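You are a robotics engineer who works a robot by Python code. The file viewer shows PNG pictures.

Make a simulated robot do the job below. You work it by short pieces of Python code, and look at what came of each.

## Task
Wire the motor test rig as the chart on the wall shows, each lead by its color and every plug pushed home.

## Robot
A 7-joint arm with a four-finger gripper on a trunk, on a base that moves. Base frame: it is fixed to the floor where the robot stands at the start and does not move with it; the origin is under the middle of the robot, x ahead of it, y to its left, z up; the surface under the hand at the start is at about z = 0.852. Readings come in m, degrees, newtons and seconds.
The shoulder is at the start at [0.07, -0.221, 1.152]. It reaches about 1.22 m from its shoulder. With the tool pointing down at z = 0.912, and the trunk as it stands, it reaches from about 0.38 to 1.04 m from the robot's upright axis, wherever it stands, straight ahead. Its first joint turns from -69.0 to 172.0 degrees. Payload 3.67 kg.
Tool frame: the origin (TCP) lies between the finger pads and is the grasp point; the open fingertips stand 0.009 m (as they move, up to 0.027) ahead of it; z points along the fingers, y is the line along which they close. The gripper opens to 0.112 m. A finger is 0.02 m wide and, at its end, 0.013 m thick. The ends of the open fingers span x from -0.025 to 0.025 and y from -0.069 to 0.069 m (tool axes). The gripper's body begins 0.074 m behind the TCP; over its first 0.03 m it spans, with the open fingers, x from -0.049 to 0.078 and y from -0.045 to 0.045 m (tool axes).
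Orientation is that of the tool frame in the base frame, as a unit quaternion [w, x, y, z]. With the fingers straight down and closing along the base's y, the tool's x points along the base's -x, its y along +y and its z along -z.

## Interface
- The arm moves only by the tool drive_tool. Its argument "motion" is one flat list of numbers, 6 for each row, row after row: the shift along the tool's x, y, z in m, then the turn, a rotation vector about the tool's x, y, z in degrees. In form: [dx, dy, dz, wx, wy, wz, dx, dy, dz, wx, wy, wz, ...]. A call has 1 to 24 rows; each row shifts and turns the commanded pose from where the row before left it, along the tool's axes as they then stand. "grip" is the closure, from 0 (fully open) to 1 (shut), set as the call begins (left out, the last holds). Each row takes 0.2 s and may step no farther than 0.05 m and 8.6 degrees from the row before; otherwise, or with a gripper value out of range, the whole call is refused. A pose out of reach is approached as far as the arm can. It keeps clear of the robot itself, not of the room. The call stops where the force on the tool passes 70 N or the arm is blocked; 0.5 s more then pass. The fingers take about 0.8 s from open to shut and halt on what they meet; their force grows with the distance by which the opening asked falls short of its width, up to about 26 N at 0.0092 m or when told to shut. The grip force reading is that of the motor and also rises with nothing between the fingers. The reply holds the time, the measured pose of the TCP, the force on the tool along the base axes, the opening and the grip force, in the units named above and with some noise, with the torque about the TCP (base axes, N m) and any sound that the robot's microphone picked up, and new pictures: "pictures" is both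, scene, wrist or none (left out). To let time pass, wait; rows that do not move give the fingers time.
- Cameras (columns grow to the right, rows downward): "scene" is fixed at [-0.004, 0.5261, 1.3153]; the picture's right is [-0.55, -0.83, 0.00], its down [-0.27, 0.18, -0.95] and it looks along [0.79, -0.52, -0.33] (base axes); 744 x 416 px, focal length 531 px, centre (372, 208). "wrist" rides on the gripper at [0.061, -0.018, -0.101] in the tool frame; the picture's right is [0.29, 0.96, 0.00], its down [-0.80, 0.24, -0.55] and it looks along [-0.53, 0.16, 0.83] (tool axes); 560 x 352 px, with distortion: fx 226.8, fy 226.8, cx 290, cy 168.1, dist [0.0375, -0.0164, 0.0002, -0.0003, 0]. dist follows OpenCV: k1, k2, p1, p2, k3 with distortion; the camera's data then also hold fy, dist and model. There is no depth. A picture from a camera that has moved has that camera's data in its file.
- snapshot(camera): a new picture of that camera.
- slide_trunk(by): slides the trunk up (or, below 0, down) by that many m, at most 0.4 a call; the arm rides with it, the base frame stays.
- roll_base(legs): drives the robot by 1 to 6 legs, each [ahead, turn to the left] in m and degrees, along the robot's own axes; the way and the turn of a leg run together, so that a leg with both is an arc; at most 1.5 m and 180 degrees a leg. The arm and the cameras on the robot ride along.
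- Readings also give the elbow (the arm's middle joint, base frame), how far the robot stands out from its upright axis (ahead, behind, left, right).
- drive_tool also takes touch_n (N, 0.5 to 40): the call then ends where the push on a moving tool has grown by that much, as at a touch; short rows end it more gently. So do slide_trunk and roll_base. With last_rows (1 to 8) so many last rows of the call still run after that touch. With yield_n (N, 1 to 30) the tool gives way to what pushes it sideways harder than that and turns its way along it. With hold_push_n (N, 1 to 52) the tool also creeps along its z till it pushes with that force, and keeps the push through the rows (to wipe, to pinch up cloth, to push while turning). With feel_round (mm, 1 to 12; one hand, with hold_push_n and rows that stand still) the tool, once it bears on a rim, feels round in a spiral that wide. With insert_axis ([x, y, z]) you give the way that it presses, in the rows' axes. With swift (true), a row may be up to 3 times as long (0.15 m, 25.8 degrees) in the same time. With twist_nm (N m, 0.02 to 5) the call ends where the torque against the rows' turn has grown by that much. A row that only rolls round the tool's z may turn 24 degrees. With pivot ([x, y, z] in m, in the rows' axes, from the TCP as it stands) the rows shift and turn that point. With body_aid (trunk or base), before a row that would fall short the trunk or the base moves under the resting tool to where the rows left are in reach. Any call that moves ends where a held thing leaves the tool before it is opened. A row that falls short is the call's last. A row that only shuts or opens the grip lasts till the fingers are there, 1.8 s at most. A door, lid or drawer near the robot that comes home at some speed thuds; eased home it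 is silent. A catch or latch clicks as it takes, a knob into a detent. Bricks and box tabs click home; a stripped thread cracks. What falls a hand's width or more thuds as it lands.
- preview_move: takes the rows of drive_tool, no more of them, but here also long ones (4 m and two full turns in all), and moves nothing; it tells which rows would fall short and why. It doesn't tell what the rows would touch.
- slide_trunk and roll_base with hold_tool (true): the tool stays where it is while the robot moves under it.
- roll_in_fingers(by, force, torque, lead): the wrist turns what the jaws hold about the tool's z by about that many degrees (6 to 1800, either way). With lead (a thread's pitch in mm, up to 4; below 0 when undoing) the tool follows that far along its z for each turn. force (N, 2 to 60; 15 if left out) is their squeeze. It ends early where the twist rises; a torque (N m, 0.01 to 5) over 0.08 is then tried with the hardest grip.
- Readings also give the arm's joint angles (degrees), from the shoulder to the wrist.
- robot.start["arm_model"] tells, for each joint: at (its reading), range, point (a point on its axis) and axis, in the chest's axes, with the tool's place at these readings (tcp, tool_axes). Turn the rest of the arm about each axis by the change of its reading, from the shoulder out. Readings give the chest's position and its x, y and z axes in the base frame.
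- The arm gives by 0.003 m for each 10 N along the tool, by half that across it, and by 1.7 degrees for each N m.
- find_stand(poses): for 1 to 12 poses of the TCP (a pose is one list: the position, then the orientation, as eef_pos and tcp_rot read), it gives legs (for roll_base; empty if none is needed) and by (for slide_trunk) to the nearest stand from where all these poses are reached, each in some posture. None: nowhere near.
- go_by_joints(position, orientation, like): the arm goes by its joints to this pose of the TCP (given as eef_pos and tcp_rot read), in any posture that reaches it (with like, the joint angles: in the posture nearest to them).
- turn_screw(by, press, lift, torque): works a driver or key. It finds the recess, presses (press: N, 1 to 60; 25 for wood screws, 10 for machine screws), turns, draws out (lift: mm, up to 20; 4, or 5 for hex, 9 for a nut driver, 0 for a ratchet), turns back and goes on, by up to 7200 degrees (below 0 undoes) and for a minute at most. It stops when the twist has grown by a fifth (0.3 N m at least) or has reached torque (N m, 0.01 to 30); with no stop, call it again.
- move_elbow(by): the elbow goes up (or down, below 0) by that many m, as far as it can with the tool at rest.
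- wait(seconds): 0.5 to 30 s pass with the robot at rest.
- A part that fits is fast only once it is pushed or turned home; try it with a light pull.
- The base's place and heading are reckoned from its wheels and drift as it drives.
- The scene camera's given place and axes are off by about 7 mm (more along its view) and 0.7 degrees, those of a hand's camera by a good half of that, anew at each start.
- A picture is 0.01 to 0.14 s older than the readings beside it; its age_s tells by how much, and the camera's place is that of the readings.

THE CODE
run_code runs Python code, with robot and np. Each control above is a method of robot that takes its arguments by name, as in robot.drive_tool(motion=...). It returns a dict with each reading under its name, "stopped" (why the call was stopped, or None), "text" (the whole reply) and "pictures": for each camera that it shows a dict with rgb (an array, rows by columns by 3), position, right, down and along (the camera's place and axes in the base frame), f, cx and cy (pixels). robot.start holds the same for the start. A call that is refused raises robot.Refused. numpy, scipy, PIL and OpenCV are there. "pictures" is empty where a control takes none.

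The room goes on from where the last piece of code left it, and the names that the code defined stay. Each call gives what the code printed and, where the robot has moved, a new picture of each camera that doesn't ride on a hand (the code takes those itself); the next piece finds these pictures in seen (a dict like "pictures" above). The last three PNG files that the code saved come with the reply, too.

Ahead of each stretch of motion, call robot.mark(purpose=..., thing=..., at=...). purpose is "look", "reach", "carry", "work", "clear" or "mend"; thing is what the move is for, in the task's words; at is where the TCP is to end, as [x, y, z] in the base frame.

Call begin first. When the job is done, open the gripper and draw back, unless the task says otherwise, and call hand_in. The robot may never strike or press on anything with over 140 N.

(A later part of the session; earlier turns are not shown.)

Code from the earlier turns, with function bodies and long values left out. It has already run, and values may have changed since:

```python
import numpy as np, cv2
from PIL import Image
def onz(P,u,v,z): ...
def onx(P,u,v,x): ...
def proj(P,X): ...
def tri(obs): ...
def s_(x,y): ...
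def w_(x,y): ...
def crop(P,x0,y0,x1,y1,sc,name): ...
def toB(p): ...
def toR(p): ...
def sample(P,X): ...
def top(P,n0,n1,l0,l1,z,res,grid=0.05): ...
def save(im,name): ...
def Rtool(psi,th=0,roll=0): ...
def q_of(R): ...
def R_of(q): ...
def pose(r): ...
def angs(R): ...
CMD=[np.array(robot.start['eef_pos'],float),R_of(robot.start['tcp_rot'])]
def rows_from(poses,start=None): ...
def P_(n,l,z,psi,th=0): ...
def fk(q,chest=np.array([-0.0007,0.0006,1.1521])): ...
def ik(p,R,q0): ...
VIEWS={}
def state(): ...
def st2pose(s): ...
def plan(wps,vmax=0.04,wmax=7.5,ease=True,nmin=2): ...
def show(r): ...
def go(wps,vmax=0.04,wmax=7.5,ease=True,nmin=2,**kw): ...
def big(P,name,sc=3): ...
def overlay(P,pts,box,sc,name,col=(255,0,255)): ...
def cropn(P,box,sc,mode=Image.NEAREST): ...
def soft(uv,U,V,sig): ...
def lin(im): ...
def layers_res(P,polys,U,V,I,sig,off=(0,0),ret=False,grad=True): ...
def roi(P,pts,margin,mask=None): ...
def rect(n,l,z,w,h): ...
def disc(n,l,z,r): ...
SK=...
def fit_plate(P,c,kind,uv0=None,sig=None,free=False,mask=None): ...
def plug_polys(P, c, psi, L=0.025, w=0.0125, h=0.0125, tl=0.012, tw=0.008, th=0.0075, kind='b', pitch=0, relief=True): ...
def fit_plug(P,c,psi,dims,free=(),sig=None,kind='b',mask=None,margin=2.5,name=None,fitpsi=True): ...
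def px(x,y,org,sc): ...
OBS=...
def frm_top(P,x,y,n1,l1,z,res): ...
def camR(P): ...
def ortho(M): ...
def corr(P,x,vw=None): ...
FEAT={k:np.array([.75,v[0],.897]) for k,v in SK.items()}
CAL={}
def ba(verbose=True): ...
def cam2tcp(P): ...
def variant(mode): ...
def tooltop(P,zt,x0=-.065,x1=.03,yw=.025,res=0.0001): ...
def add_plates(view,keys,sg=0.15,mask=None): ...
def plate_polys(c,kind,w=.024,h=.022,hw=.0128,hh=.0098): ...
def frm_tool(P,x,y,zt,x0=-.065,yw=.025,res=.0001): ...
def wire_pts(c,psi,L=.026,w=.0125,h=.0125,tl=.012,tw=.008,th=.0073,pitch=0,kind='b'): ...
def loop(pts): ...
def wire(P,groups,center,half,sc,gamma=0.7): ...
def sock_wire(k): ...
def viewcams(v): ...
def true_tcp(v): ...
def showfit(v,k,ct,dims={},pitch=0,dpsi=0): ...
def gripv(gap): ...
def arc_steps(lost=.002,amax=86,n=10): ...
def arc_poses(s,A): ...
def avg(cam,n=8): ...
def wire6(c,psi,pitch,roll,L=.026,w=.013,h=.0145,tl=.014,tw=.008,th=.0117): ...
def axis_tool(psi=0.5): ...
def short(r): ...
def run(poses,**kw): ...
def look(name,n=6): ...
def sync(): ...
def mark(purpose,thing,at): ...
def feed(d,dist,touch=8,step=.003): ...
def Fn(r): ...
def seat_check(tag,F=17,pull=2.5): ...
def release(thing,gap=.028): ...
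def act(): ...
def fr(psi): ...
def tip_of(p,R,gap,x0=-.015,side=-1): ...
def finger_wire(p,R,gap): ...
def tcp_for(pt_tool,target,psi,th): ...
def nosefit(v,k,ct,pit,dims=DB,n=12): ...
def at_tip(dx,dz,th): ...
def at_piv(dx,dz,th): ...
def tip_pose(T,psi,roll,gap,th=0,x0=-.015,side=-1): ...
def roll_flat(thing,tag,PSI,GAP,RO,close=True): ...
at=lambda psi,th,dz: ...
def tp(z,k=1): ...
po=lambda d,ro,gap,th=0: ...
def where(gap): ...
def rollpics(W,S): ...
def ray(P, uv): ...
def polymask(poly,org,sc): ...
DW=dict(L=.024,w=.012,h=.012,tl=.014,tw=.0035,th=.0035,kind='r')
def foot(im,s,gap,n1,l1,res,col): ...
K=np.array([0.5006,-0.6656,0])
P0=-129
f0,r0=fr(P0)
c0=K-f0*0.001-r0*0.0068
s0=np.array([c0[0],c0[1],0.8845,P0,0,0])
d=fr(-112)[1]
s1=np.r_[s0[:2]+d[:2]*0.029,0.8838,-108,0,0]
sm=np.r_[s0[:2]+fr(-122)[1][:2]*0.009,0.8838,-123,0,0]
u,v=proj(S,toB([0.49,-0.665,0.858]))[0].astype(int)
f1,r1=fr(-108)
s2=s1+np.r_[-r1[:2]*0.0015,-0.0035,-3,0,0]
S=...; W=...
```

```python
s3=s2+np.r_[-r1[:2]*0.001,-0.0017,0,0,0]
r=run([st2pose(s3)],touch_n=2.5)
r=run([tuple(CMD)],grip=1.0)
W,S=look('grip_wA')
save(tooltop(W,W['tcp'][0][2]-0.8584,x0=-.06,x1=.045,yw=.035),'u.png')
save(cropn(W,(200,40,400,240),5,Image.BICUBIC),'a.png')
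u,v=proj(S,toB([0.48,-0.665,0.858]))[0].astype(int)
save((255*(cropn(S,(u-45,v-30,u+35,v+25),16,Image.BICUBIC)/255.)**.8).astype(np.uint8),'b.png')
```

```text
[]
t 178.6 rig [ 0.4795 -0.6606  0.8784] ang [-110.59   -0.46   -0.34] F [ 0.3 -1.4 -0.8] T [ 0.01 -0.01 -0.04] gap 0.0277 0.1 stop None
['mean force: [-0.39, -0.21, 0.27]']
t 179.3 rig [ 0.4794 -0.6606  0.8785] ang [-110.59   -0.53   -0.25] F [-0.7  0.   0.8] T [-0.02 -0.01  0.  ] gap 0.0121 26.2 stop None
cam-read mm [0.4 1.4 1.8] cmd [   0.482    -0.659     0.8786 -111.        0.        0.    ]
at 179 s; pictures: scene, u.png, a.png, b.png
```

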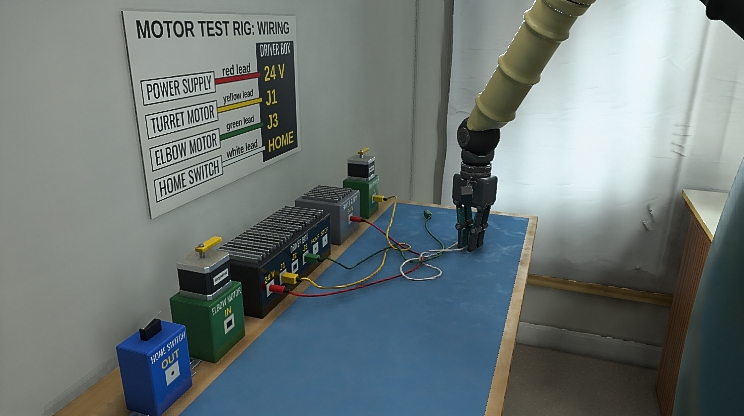

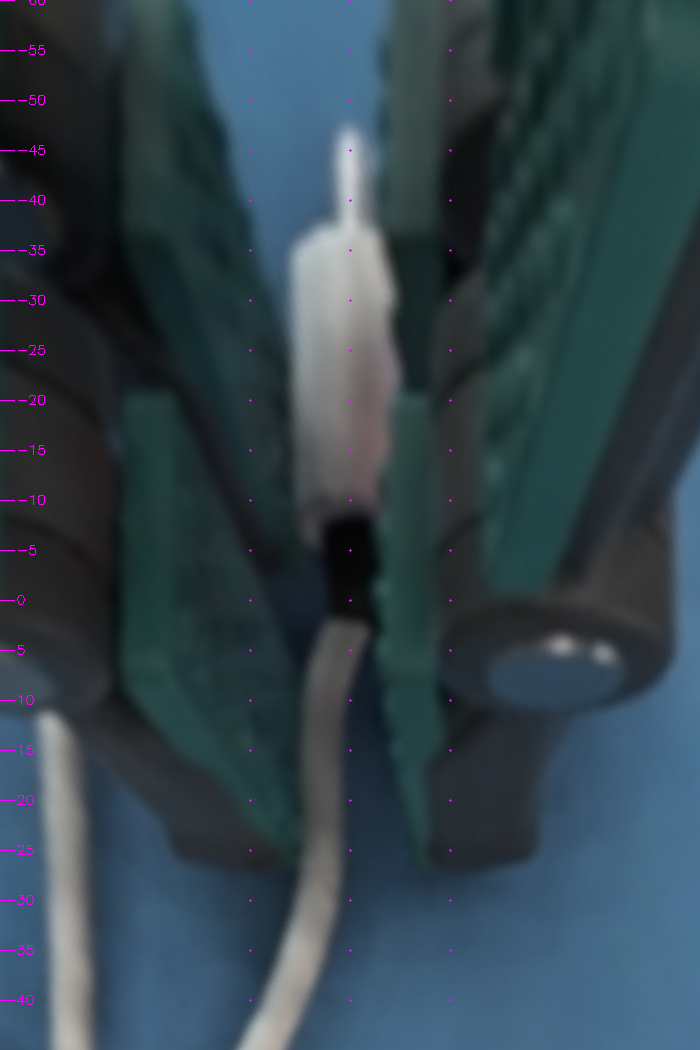

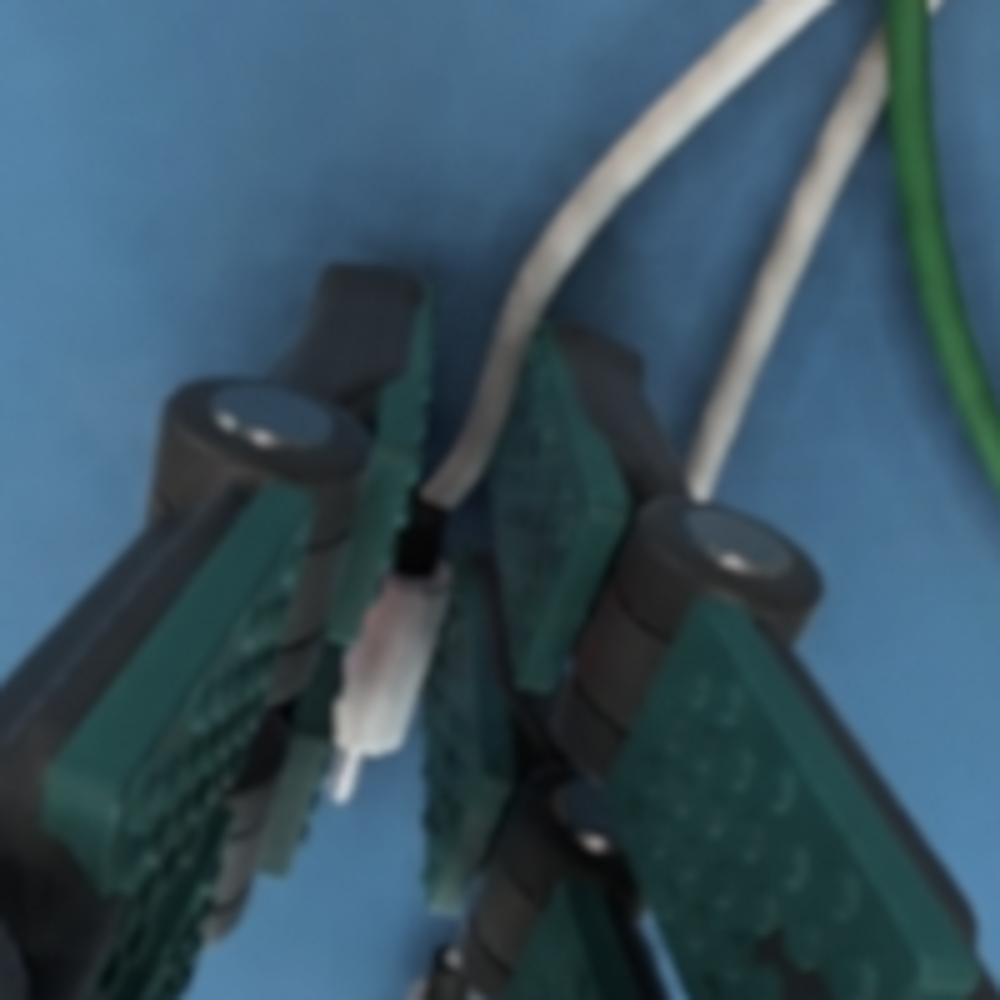

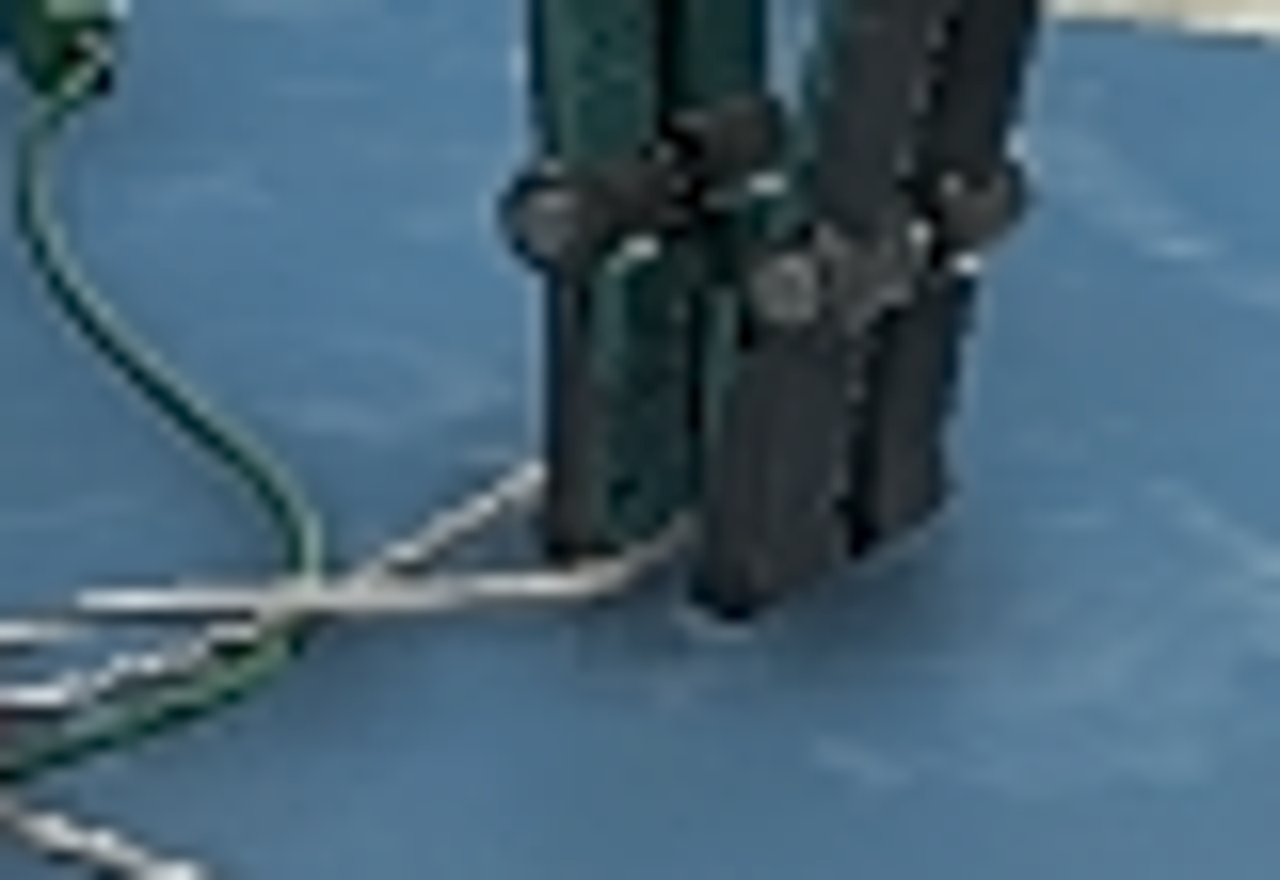

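```python
ct=[-0.035,0,0.022]
pre=tcp_for(ct,FEAT['HOME']+[-0.023,0,0],0.5,0); print(pre)
mark('carry','white lead plug to HOME',tcp_for(ct,FEAT['HOME'],0.5,0))
s=state()
wps=[s+[0.004,0.003,0.025,3,0,0],[0.545,-0.632,0.95,-76,0,0],[0.62,-0.55,0.968,-34,0,0],[0.672,-0.47,0.945,-6,0,0],[*pre,0.5,0,0]]
ps=plan(wps,0.028,7); print(len(ps))
r=run(ps)
W,S=look('pre_HOME')
big(W,'w.png',3)
nosefit('pre_HOME','HOME',ct,0,DW)
```

```text
[ 0.6911 -0.4467  0.9161]
19
[]
t 183.5 rig [ 0.6861 -0.4471  0.9179] ang [0.85 0.26 0.4 ] F [-0.9  0.1  0.1] T [-0.03  0.01  0.02] gap 0.0121 25.9 stop None
cam-read mm [-0.1  0.5 -1.1] cmd [ 0.6911 -0.4467  0.9161  0.5     0.      0.    ]
front [ 0.7212 -0.4464  0.8961] tip [ 0.7352 -0.4462  0.8961] socket-tip mm [13.85 -0.16 -2.01]
crop origin 311 232 scale 27
crop origin 239 154 scale 14
at 184 s; pictures: scene, w.png, b.png, a.png
```

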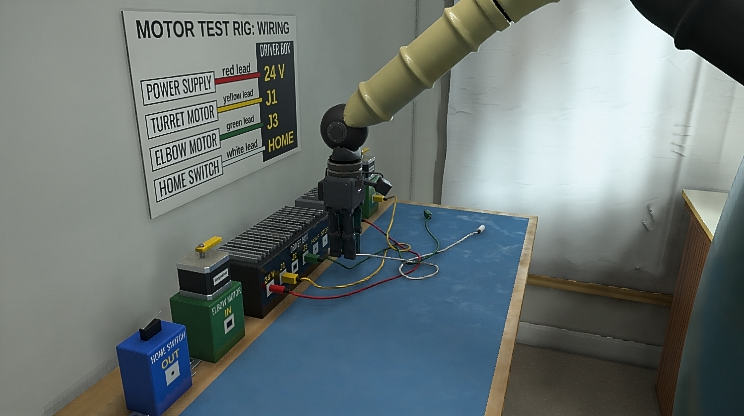

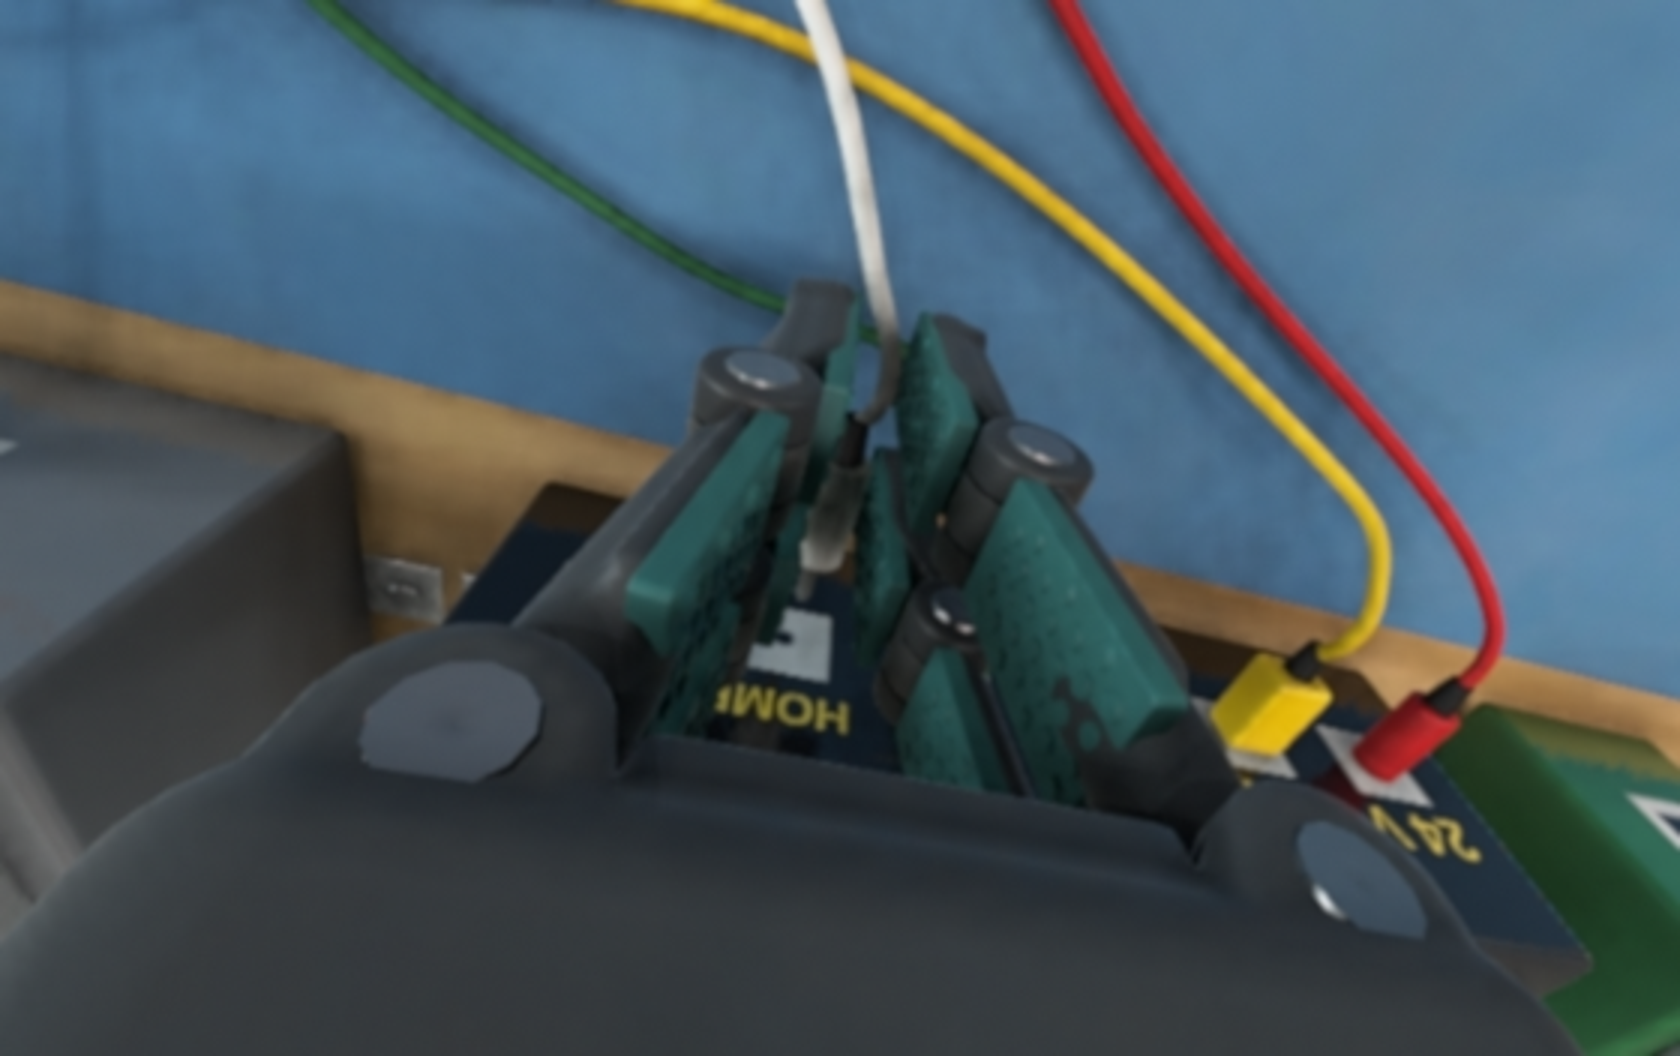

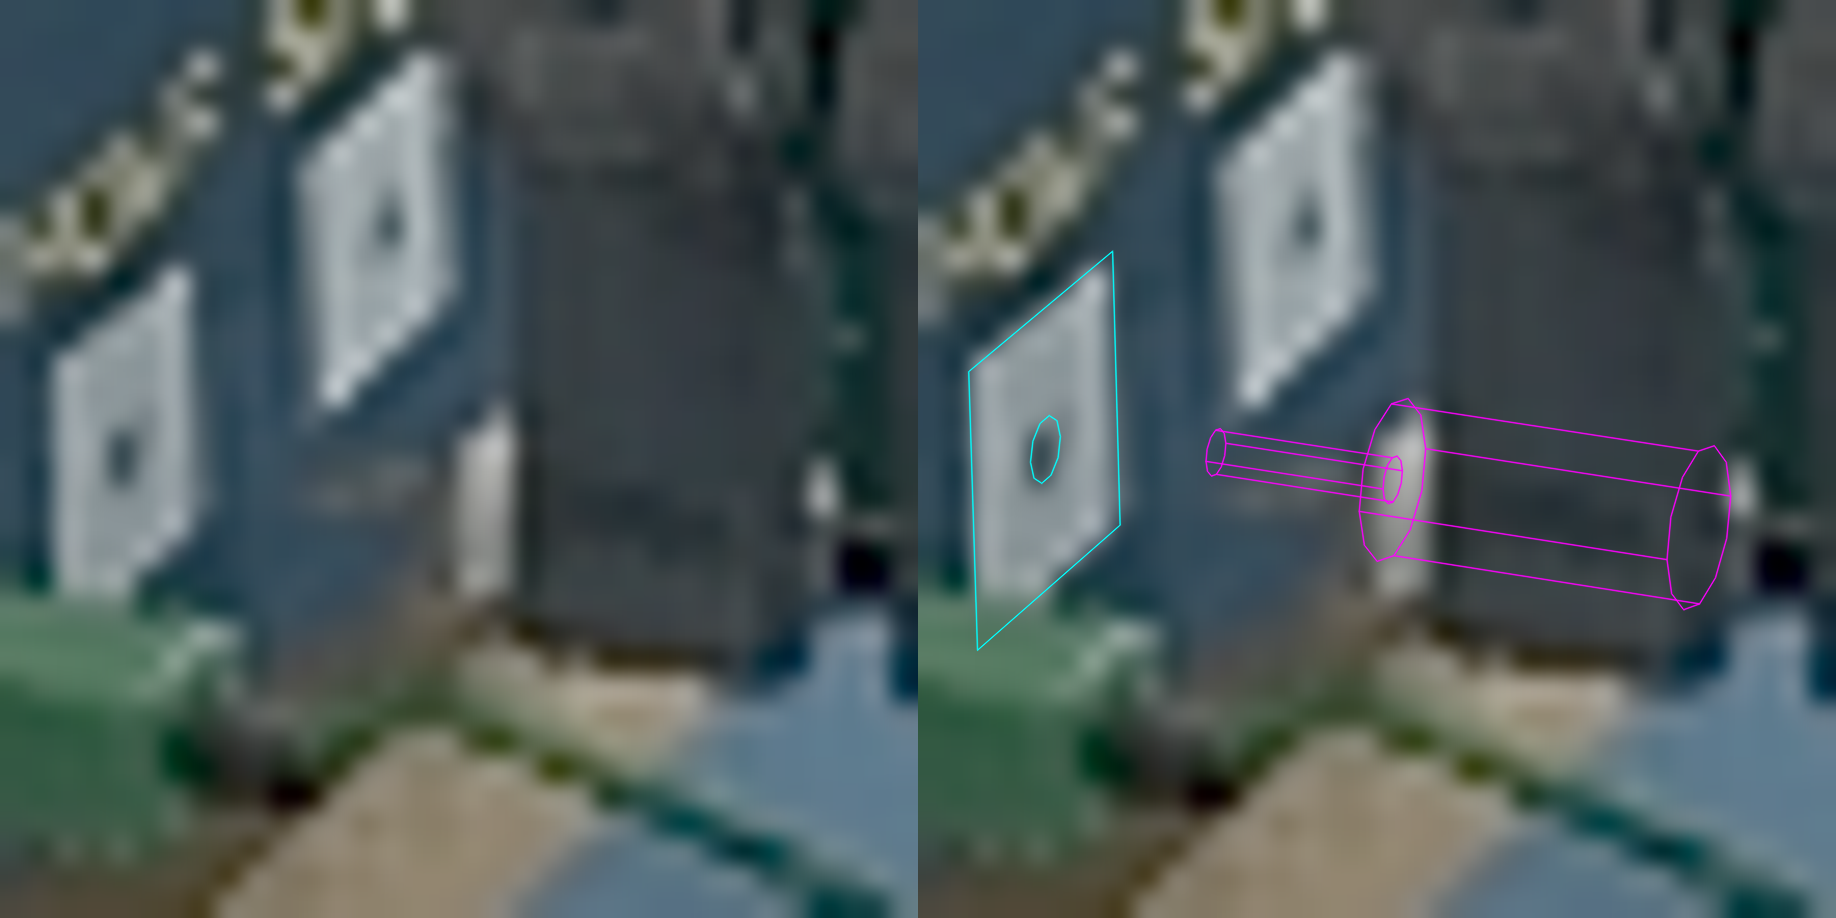

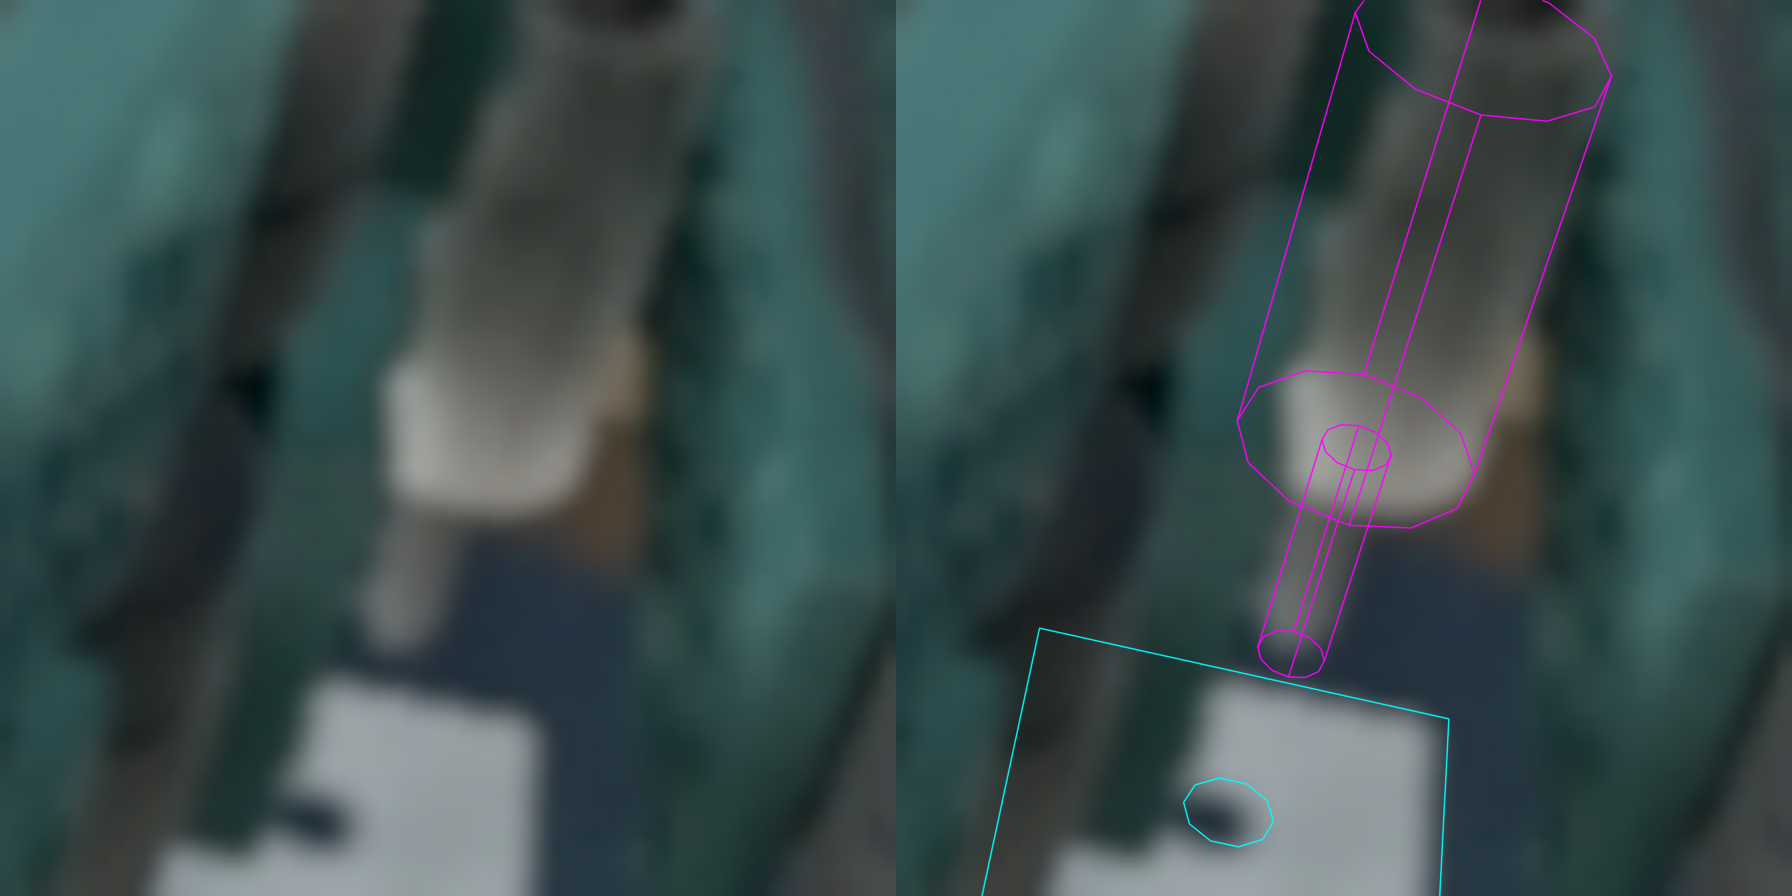

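```python
print(SK['HOME'])
save(cropn(W,(240,180,290,240),20,Image.BICUBIC),'c.png')
```

```text
(-0.449, 'j')
at 184 s; pictures: c.png
```

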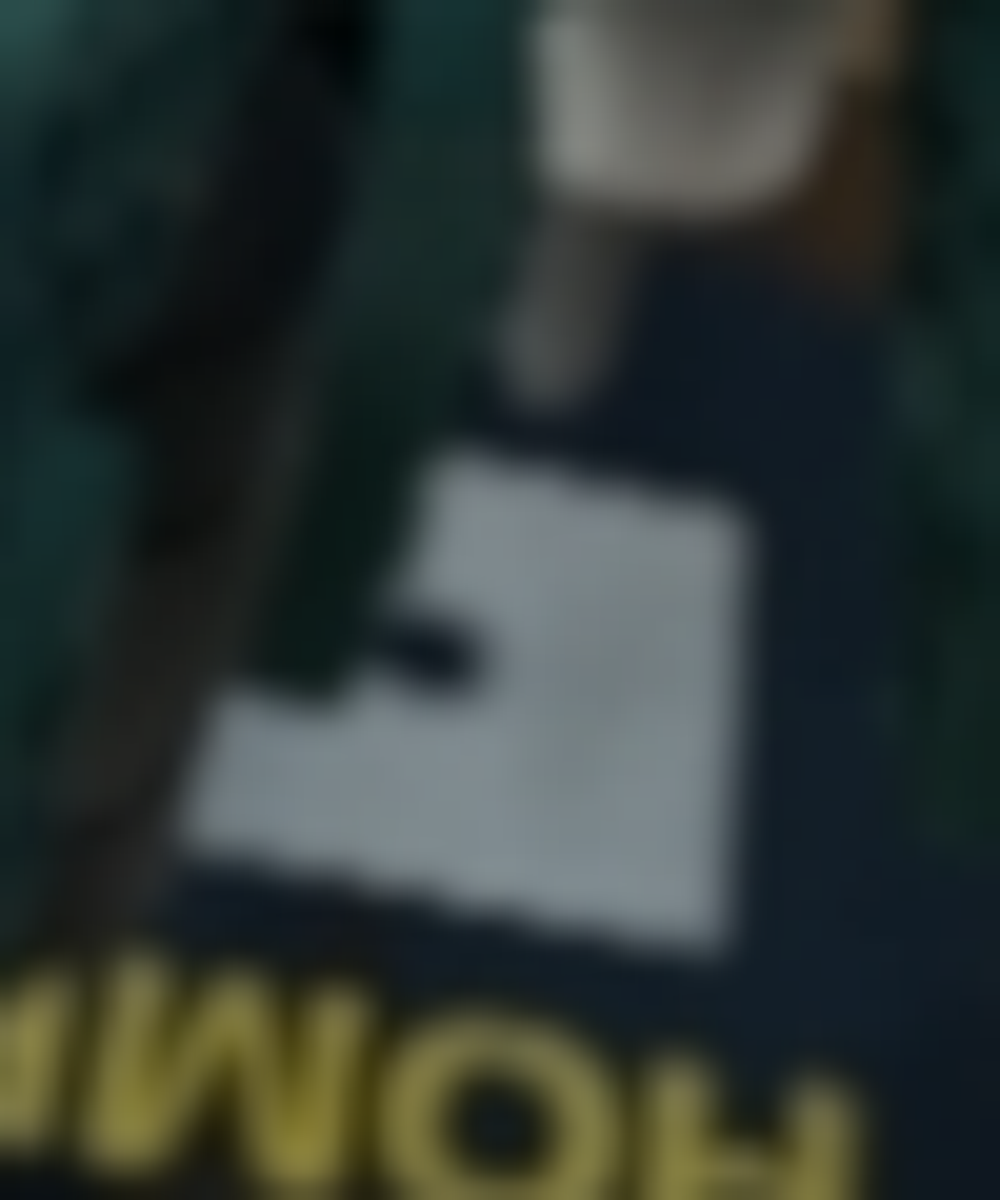

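```python
m=polymask([(0,0),(1000,0),(1000,380),(520,425),(480,430),(425,600),(385,740),(270,735),(225,900),(0,900)],(240,180),20)
add_plates('pre_HOME',['HOME'],0.2,mask=m); ba(False); print(CAL['Vw']['pre_HOME'].round(2))
DW=dict(L=.026,w=.012,h=.012,tl=.0135,tw=.003,th=.003,kind='r')
ct=[-0.0345,0.0001,0.023]
nosefit('pre_HOME','HOME',ct,0,DW)
```

```text
pre_HOME HOME [260.86 212.59] [-1.4   1.09] 0.028
[-0.95  0.09 -0.43 -0.01  0.04  0.03]
front [ 0.72   -0.4457  0.8946] tip [ 0.7335 -0.4455  0.8947] socket-tip mm [15.67 -1.01 -0.52]
crop origin 311 233 scale 27
crop origin 239 153 scale 14
at 184 s; pictures: b.png, a.png
```

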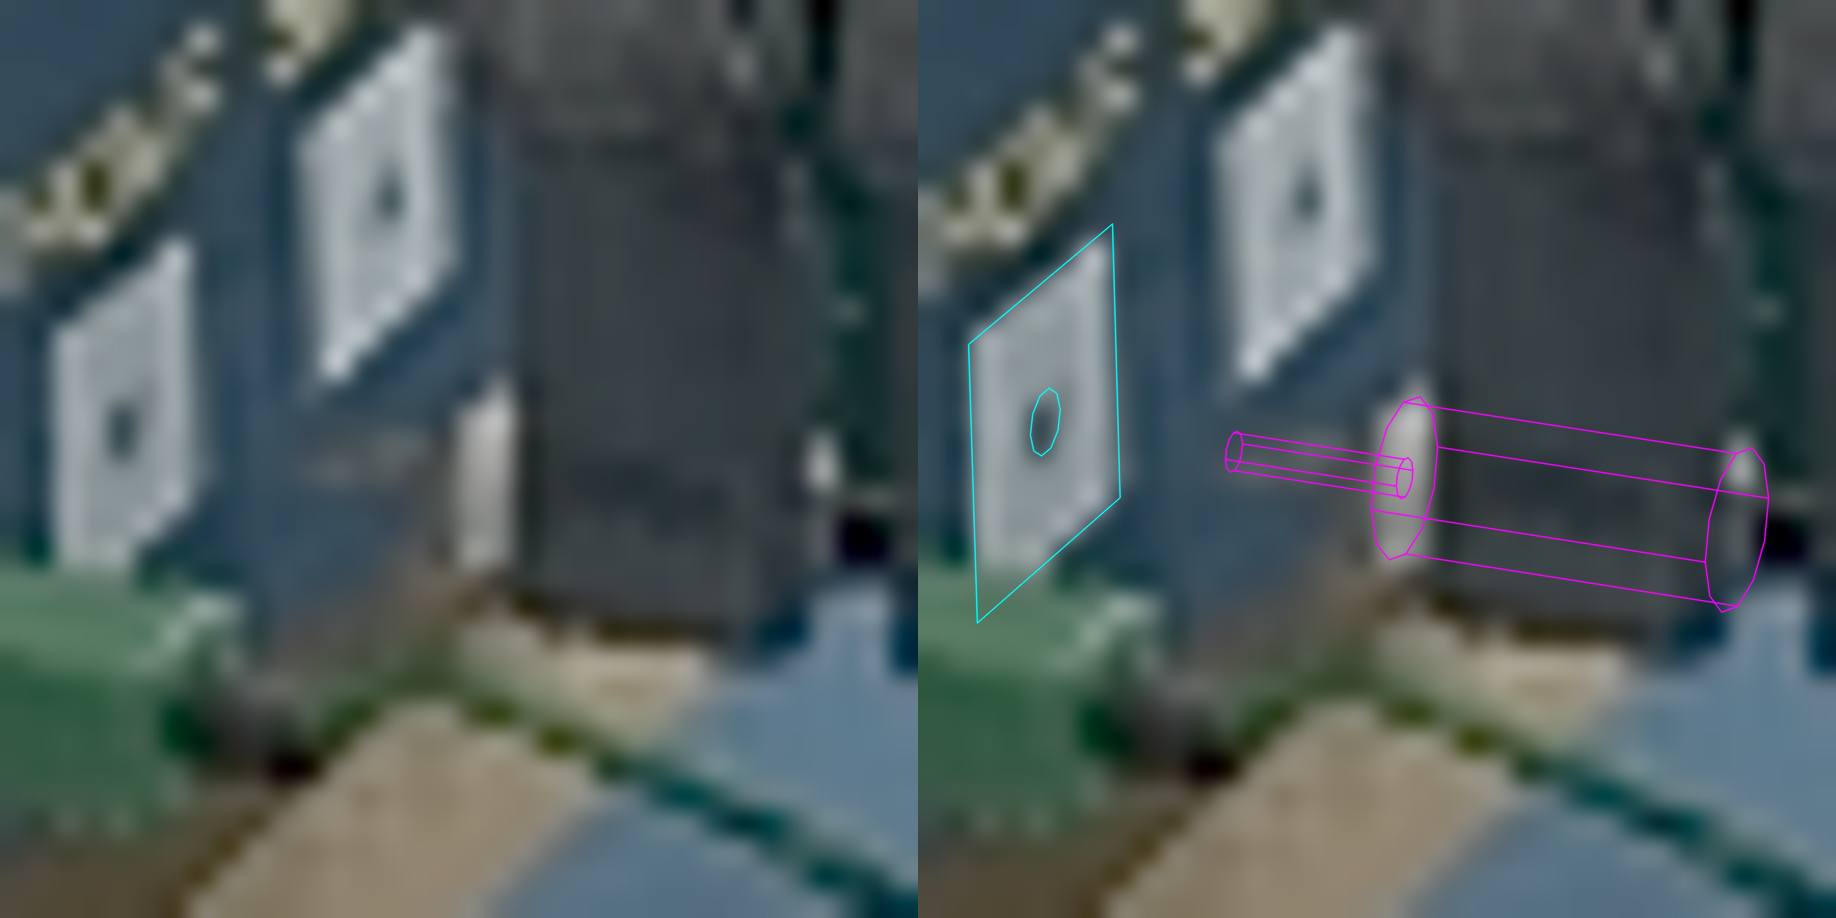

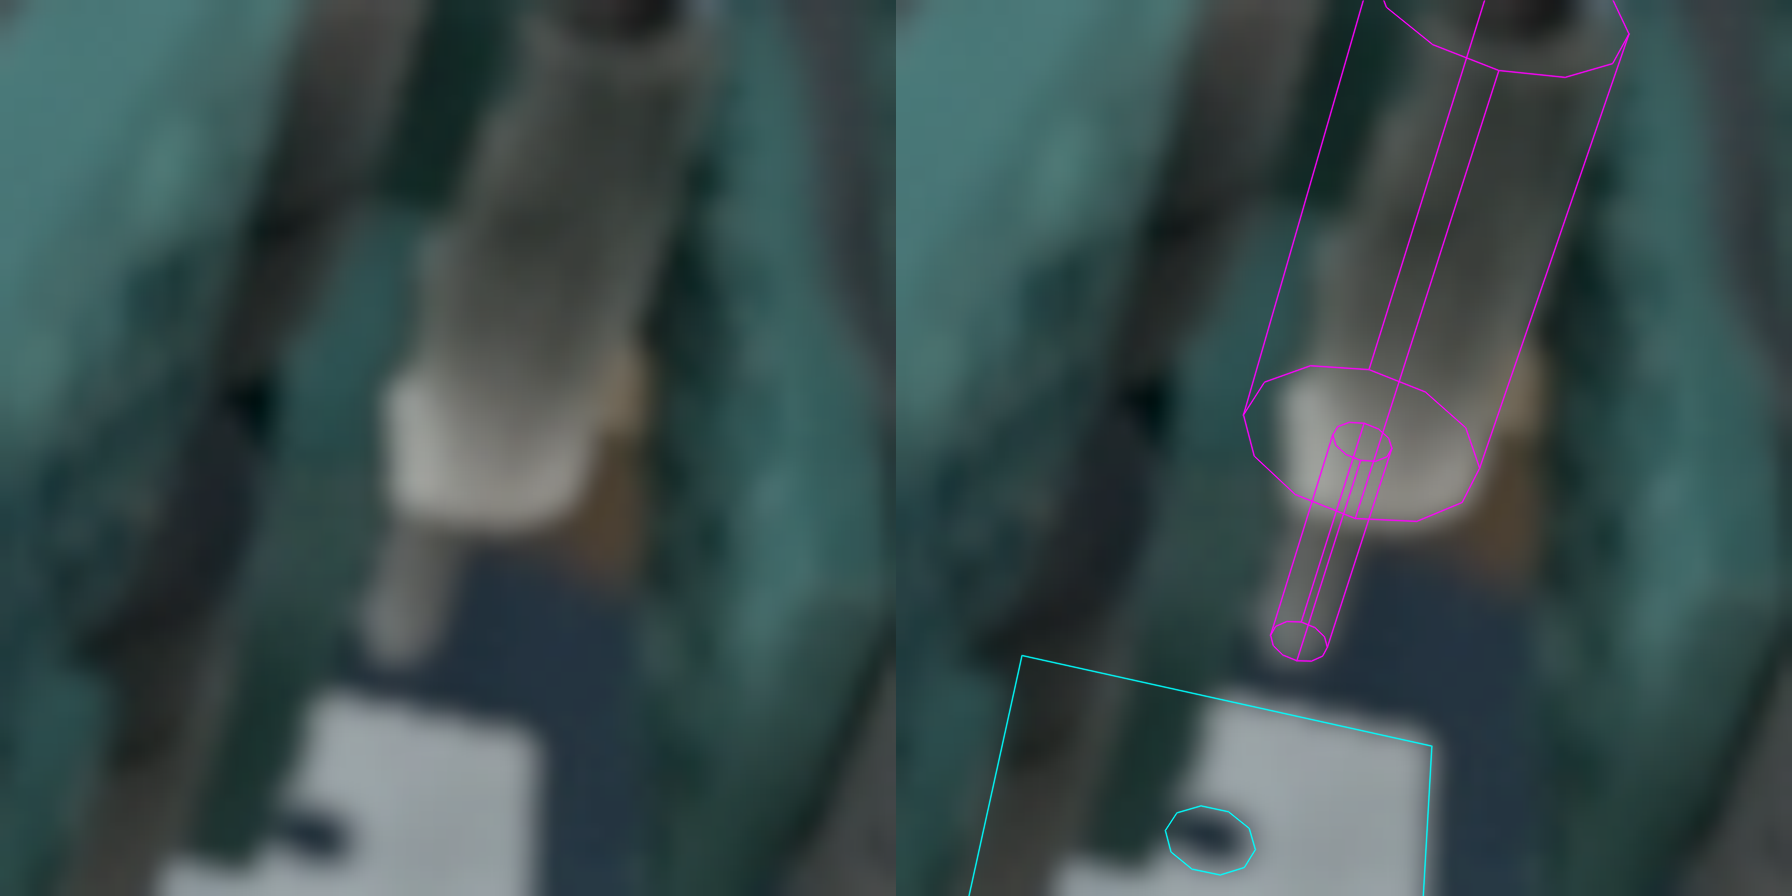

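```python
s=state()
t=s+[0.0123+0.0006,-0.0010+0.0001,-0.0011,0,1.2,0]
r=run([st2pose(s+(t-s)*.55),st2pose(s+(t-s)*.9),st2pose(t)])
W,S=look('pre2_HOME')
ct=[-0.0348,0.0001,0.023]
nosefit('pre2_HOME','HOME',ct,-1.5,DW)
save(cropn(W,(245,170,295,230),20,Image.BICUBIC),'c.png')
```

```text
[]
t 184.6 rig [ 0.6986 -0.4496  0.9173] ang [0.86 1.31 0.28] F [-0.   0.1 -0.7] T [ 0.01  0.02 -0.01] gap 0.0121 26.3 stop None
cam-read mm [0.3 0.9 1. ] cmd [ 0.704  -0.4476  0.915   0.5     1.2    -0.    ]
front [ 0.7339 -0.4488  0.8951] tip [ 0.7474 -0.4486  0.8951] socket-tip mm [ 1.81  2.14 -0.92]
crop origin 305 231 scale 27
crop origin 239 153 scale 14
at 185 s; pictures: scene, b.png, a.png, c.png
```

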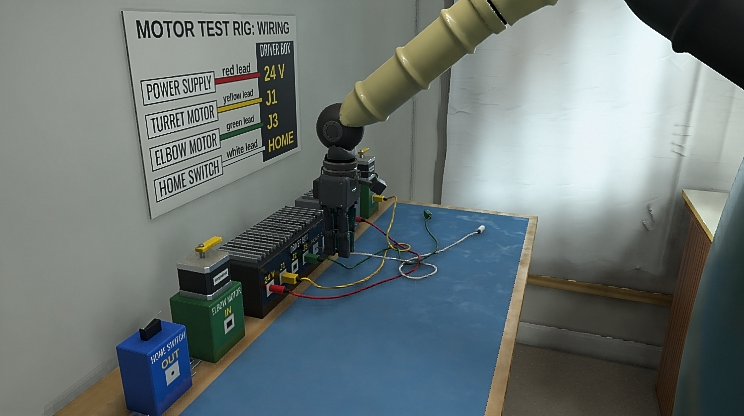

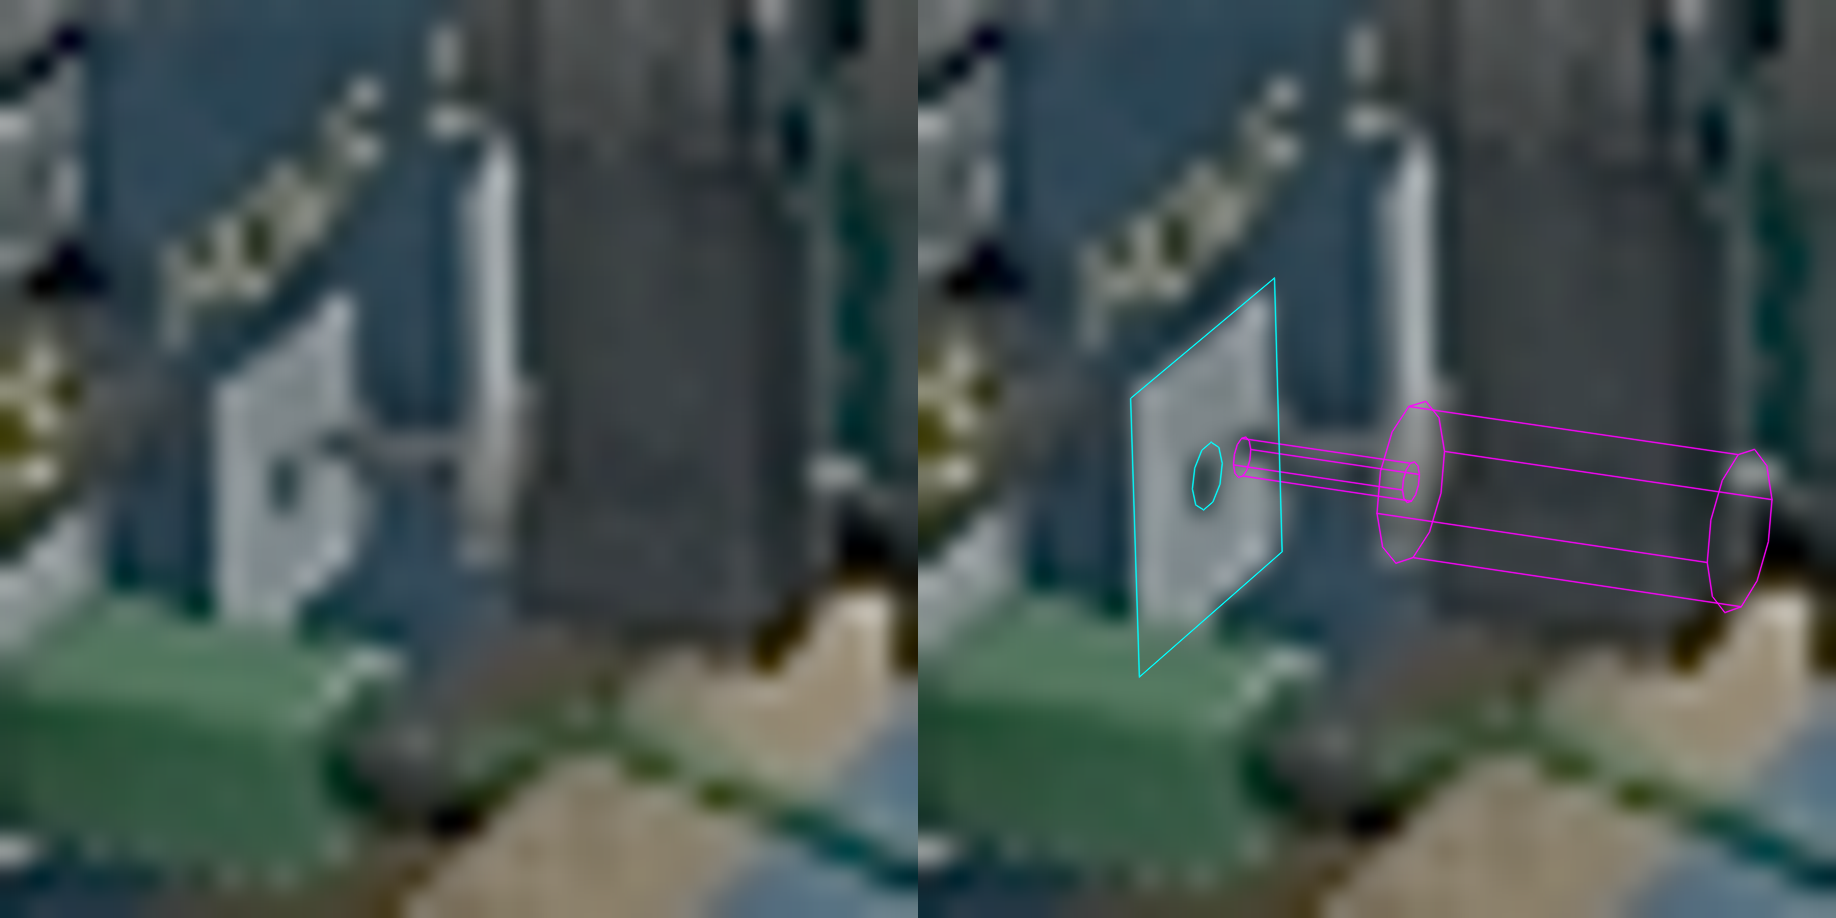

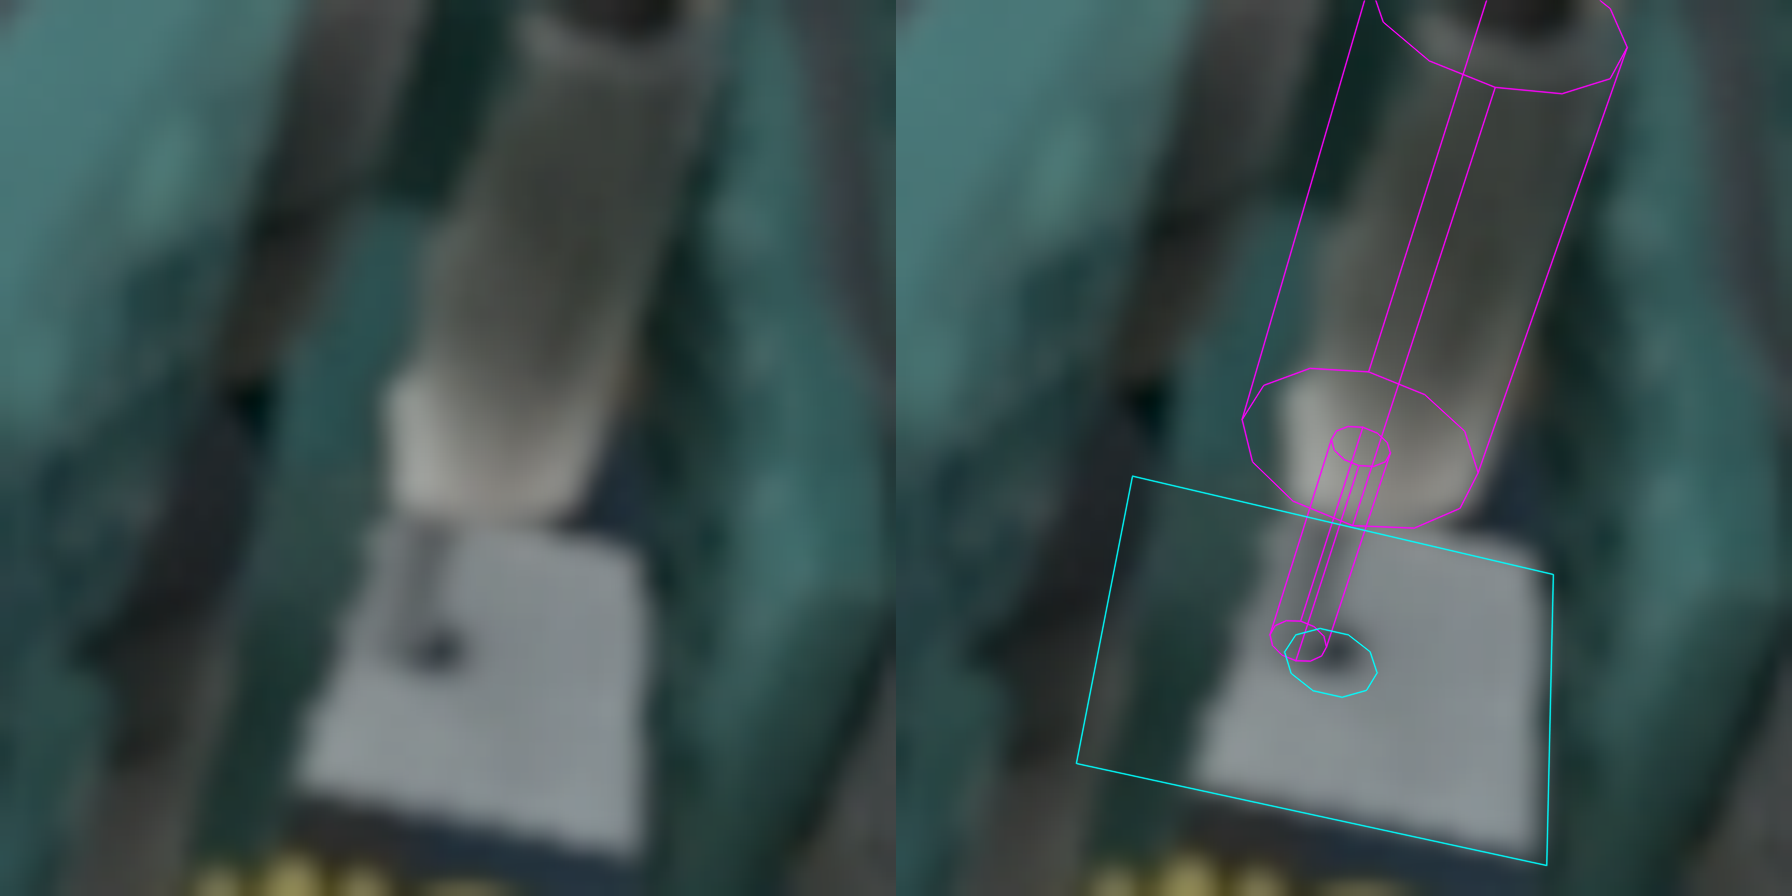

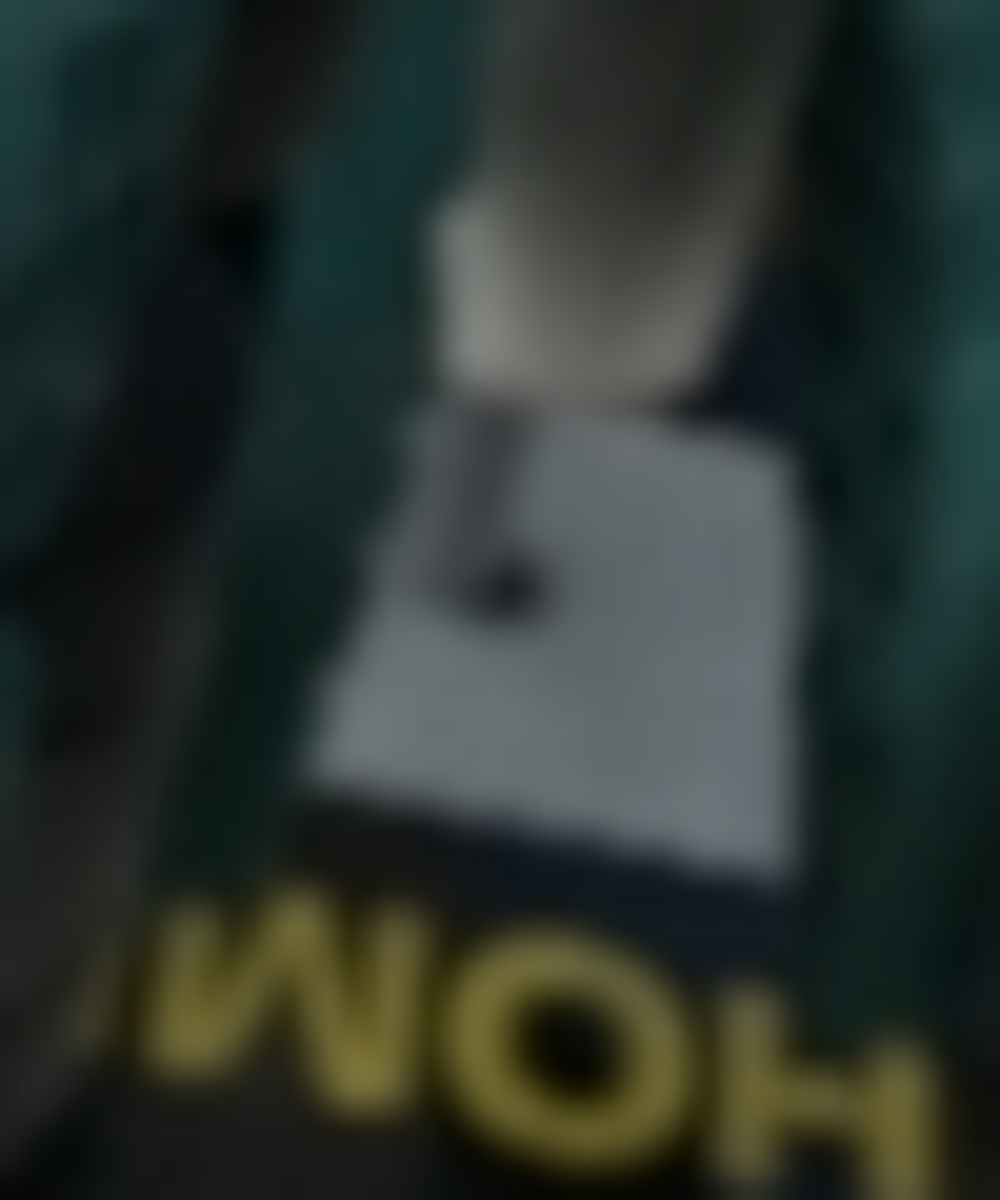

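```python
m=polymask([(0,0),(1000,0),(1000,1000),(770,1000),(770,490),(690,460),(580,470),(600,680),(400,680),(360,900),(0,900)],(245,170),20)
add_plates('pre2_HOME',['HOME'],0.3,mask=m)
uvh=np.array([245+492/20-.5,170+588/20-.5]); print('hole by eye',uvh)
OBS[:]=[o for o in OBS if not(o[0]=='pre2_HOME')]
Wc=corr(VIEWS['pre2_HOME'][0],CAL['xw']); print('model',proj(Wc,toB(FEAT['HOME']))[0])
OBS.append(('pre2_HOME','HOME',uvh,0.25)); ba(False); print(CAL['Vw']['pre2_HOME'].round(2))
nosefit('pre2_HOME','HOME',ct,-1.5,DW)
```

```text
pre2_HOME HOME [275.18 200.73] [5.61 0.91] 0.012
hole by eye [269.1 198.9]
model [269.5714 199.8206]
[ 0.02  0.46  0.3   0.02 -0.01  0.02]
front [ 0.7342 -0.4485  0.8954] tip [ 0.7477 -0.4483  0.8954] socket-tip mm [ 1.51  1.72 -1.35]
crop origin 305 231 scale 27
crop origin 239 153 scale 14
at 185 s; pictures: b.png, a.png
```

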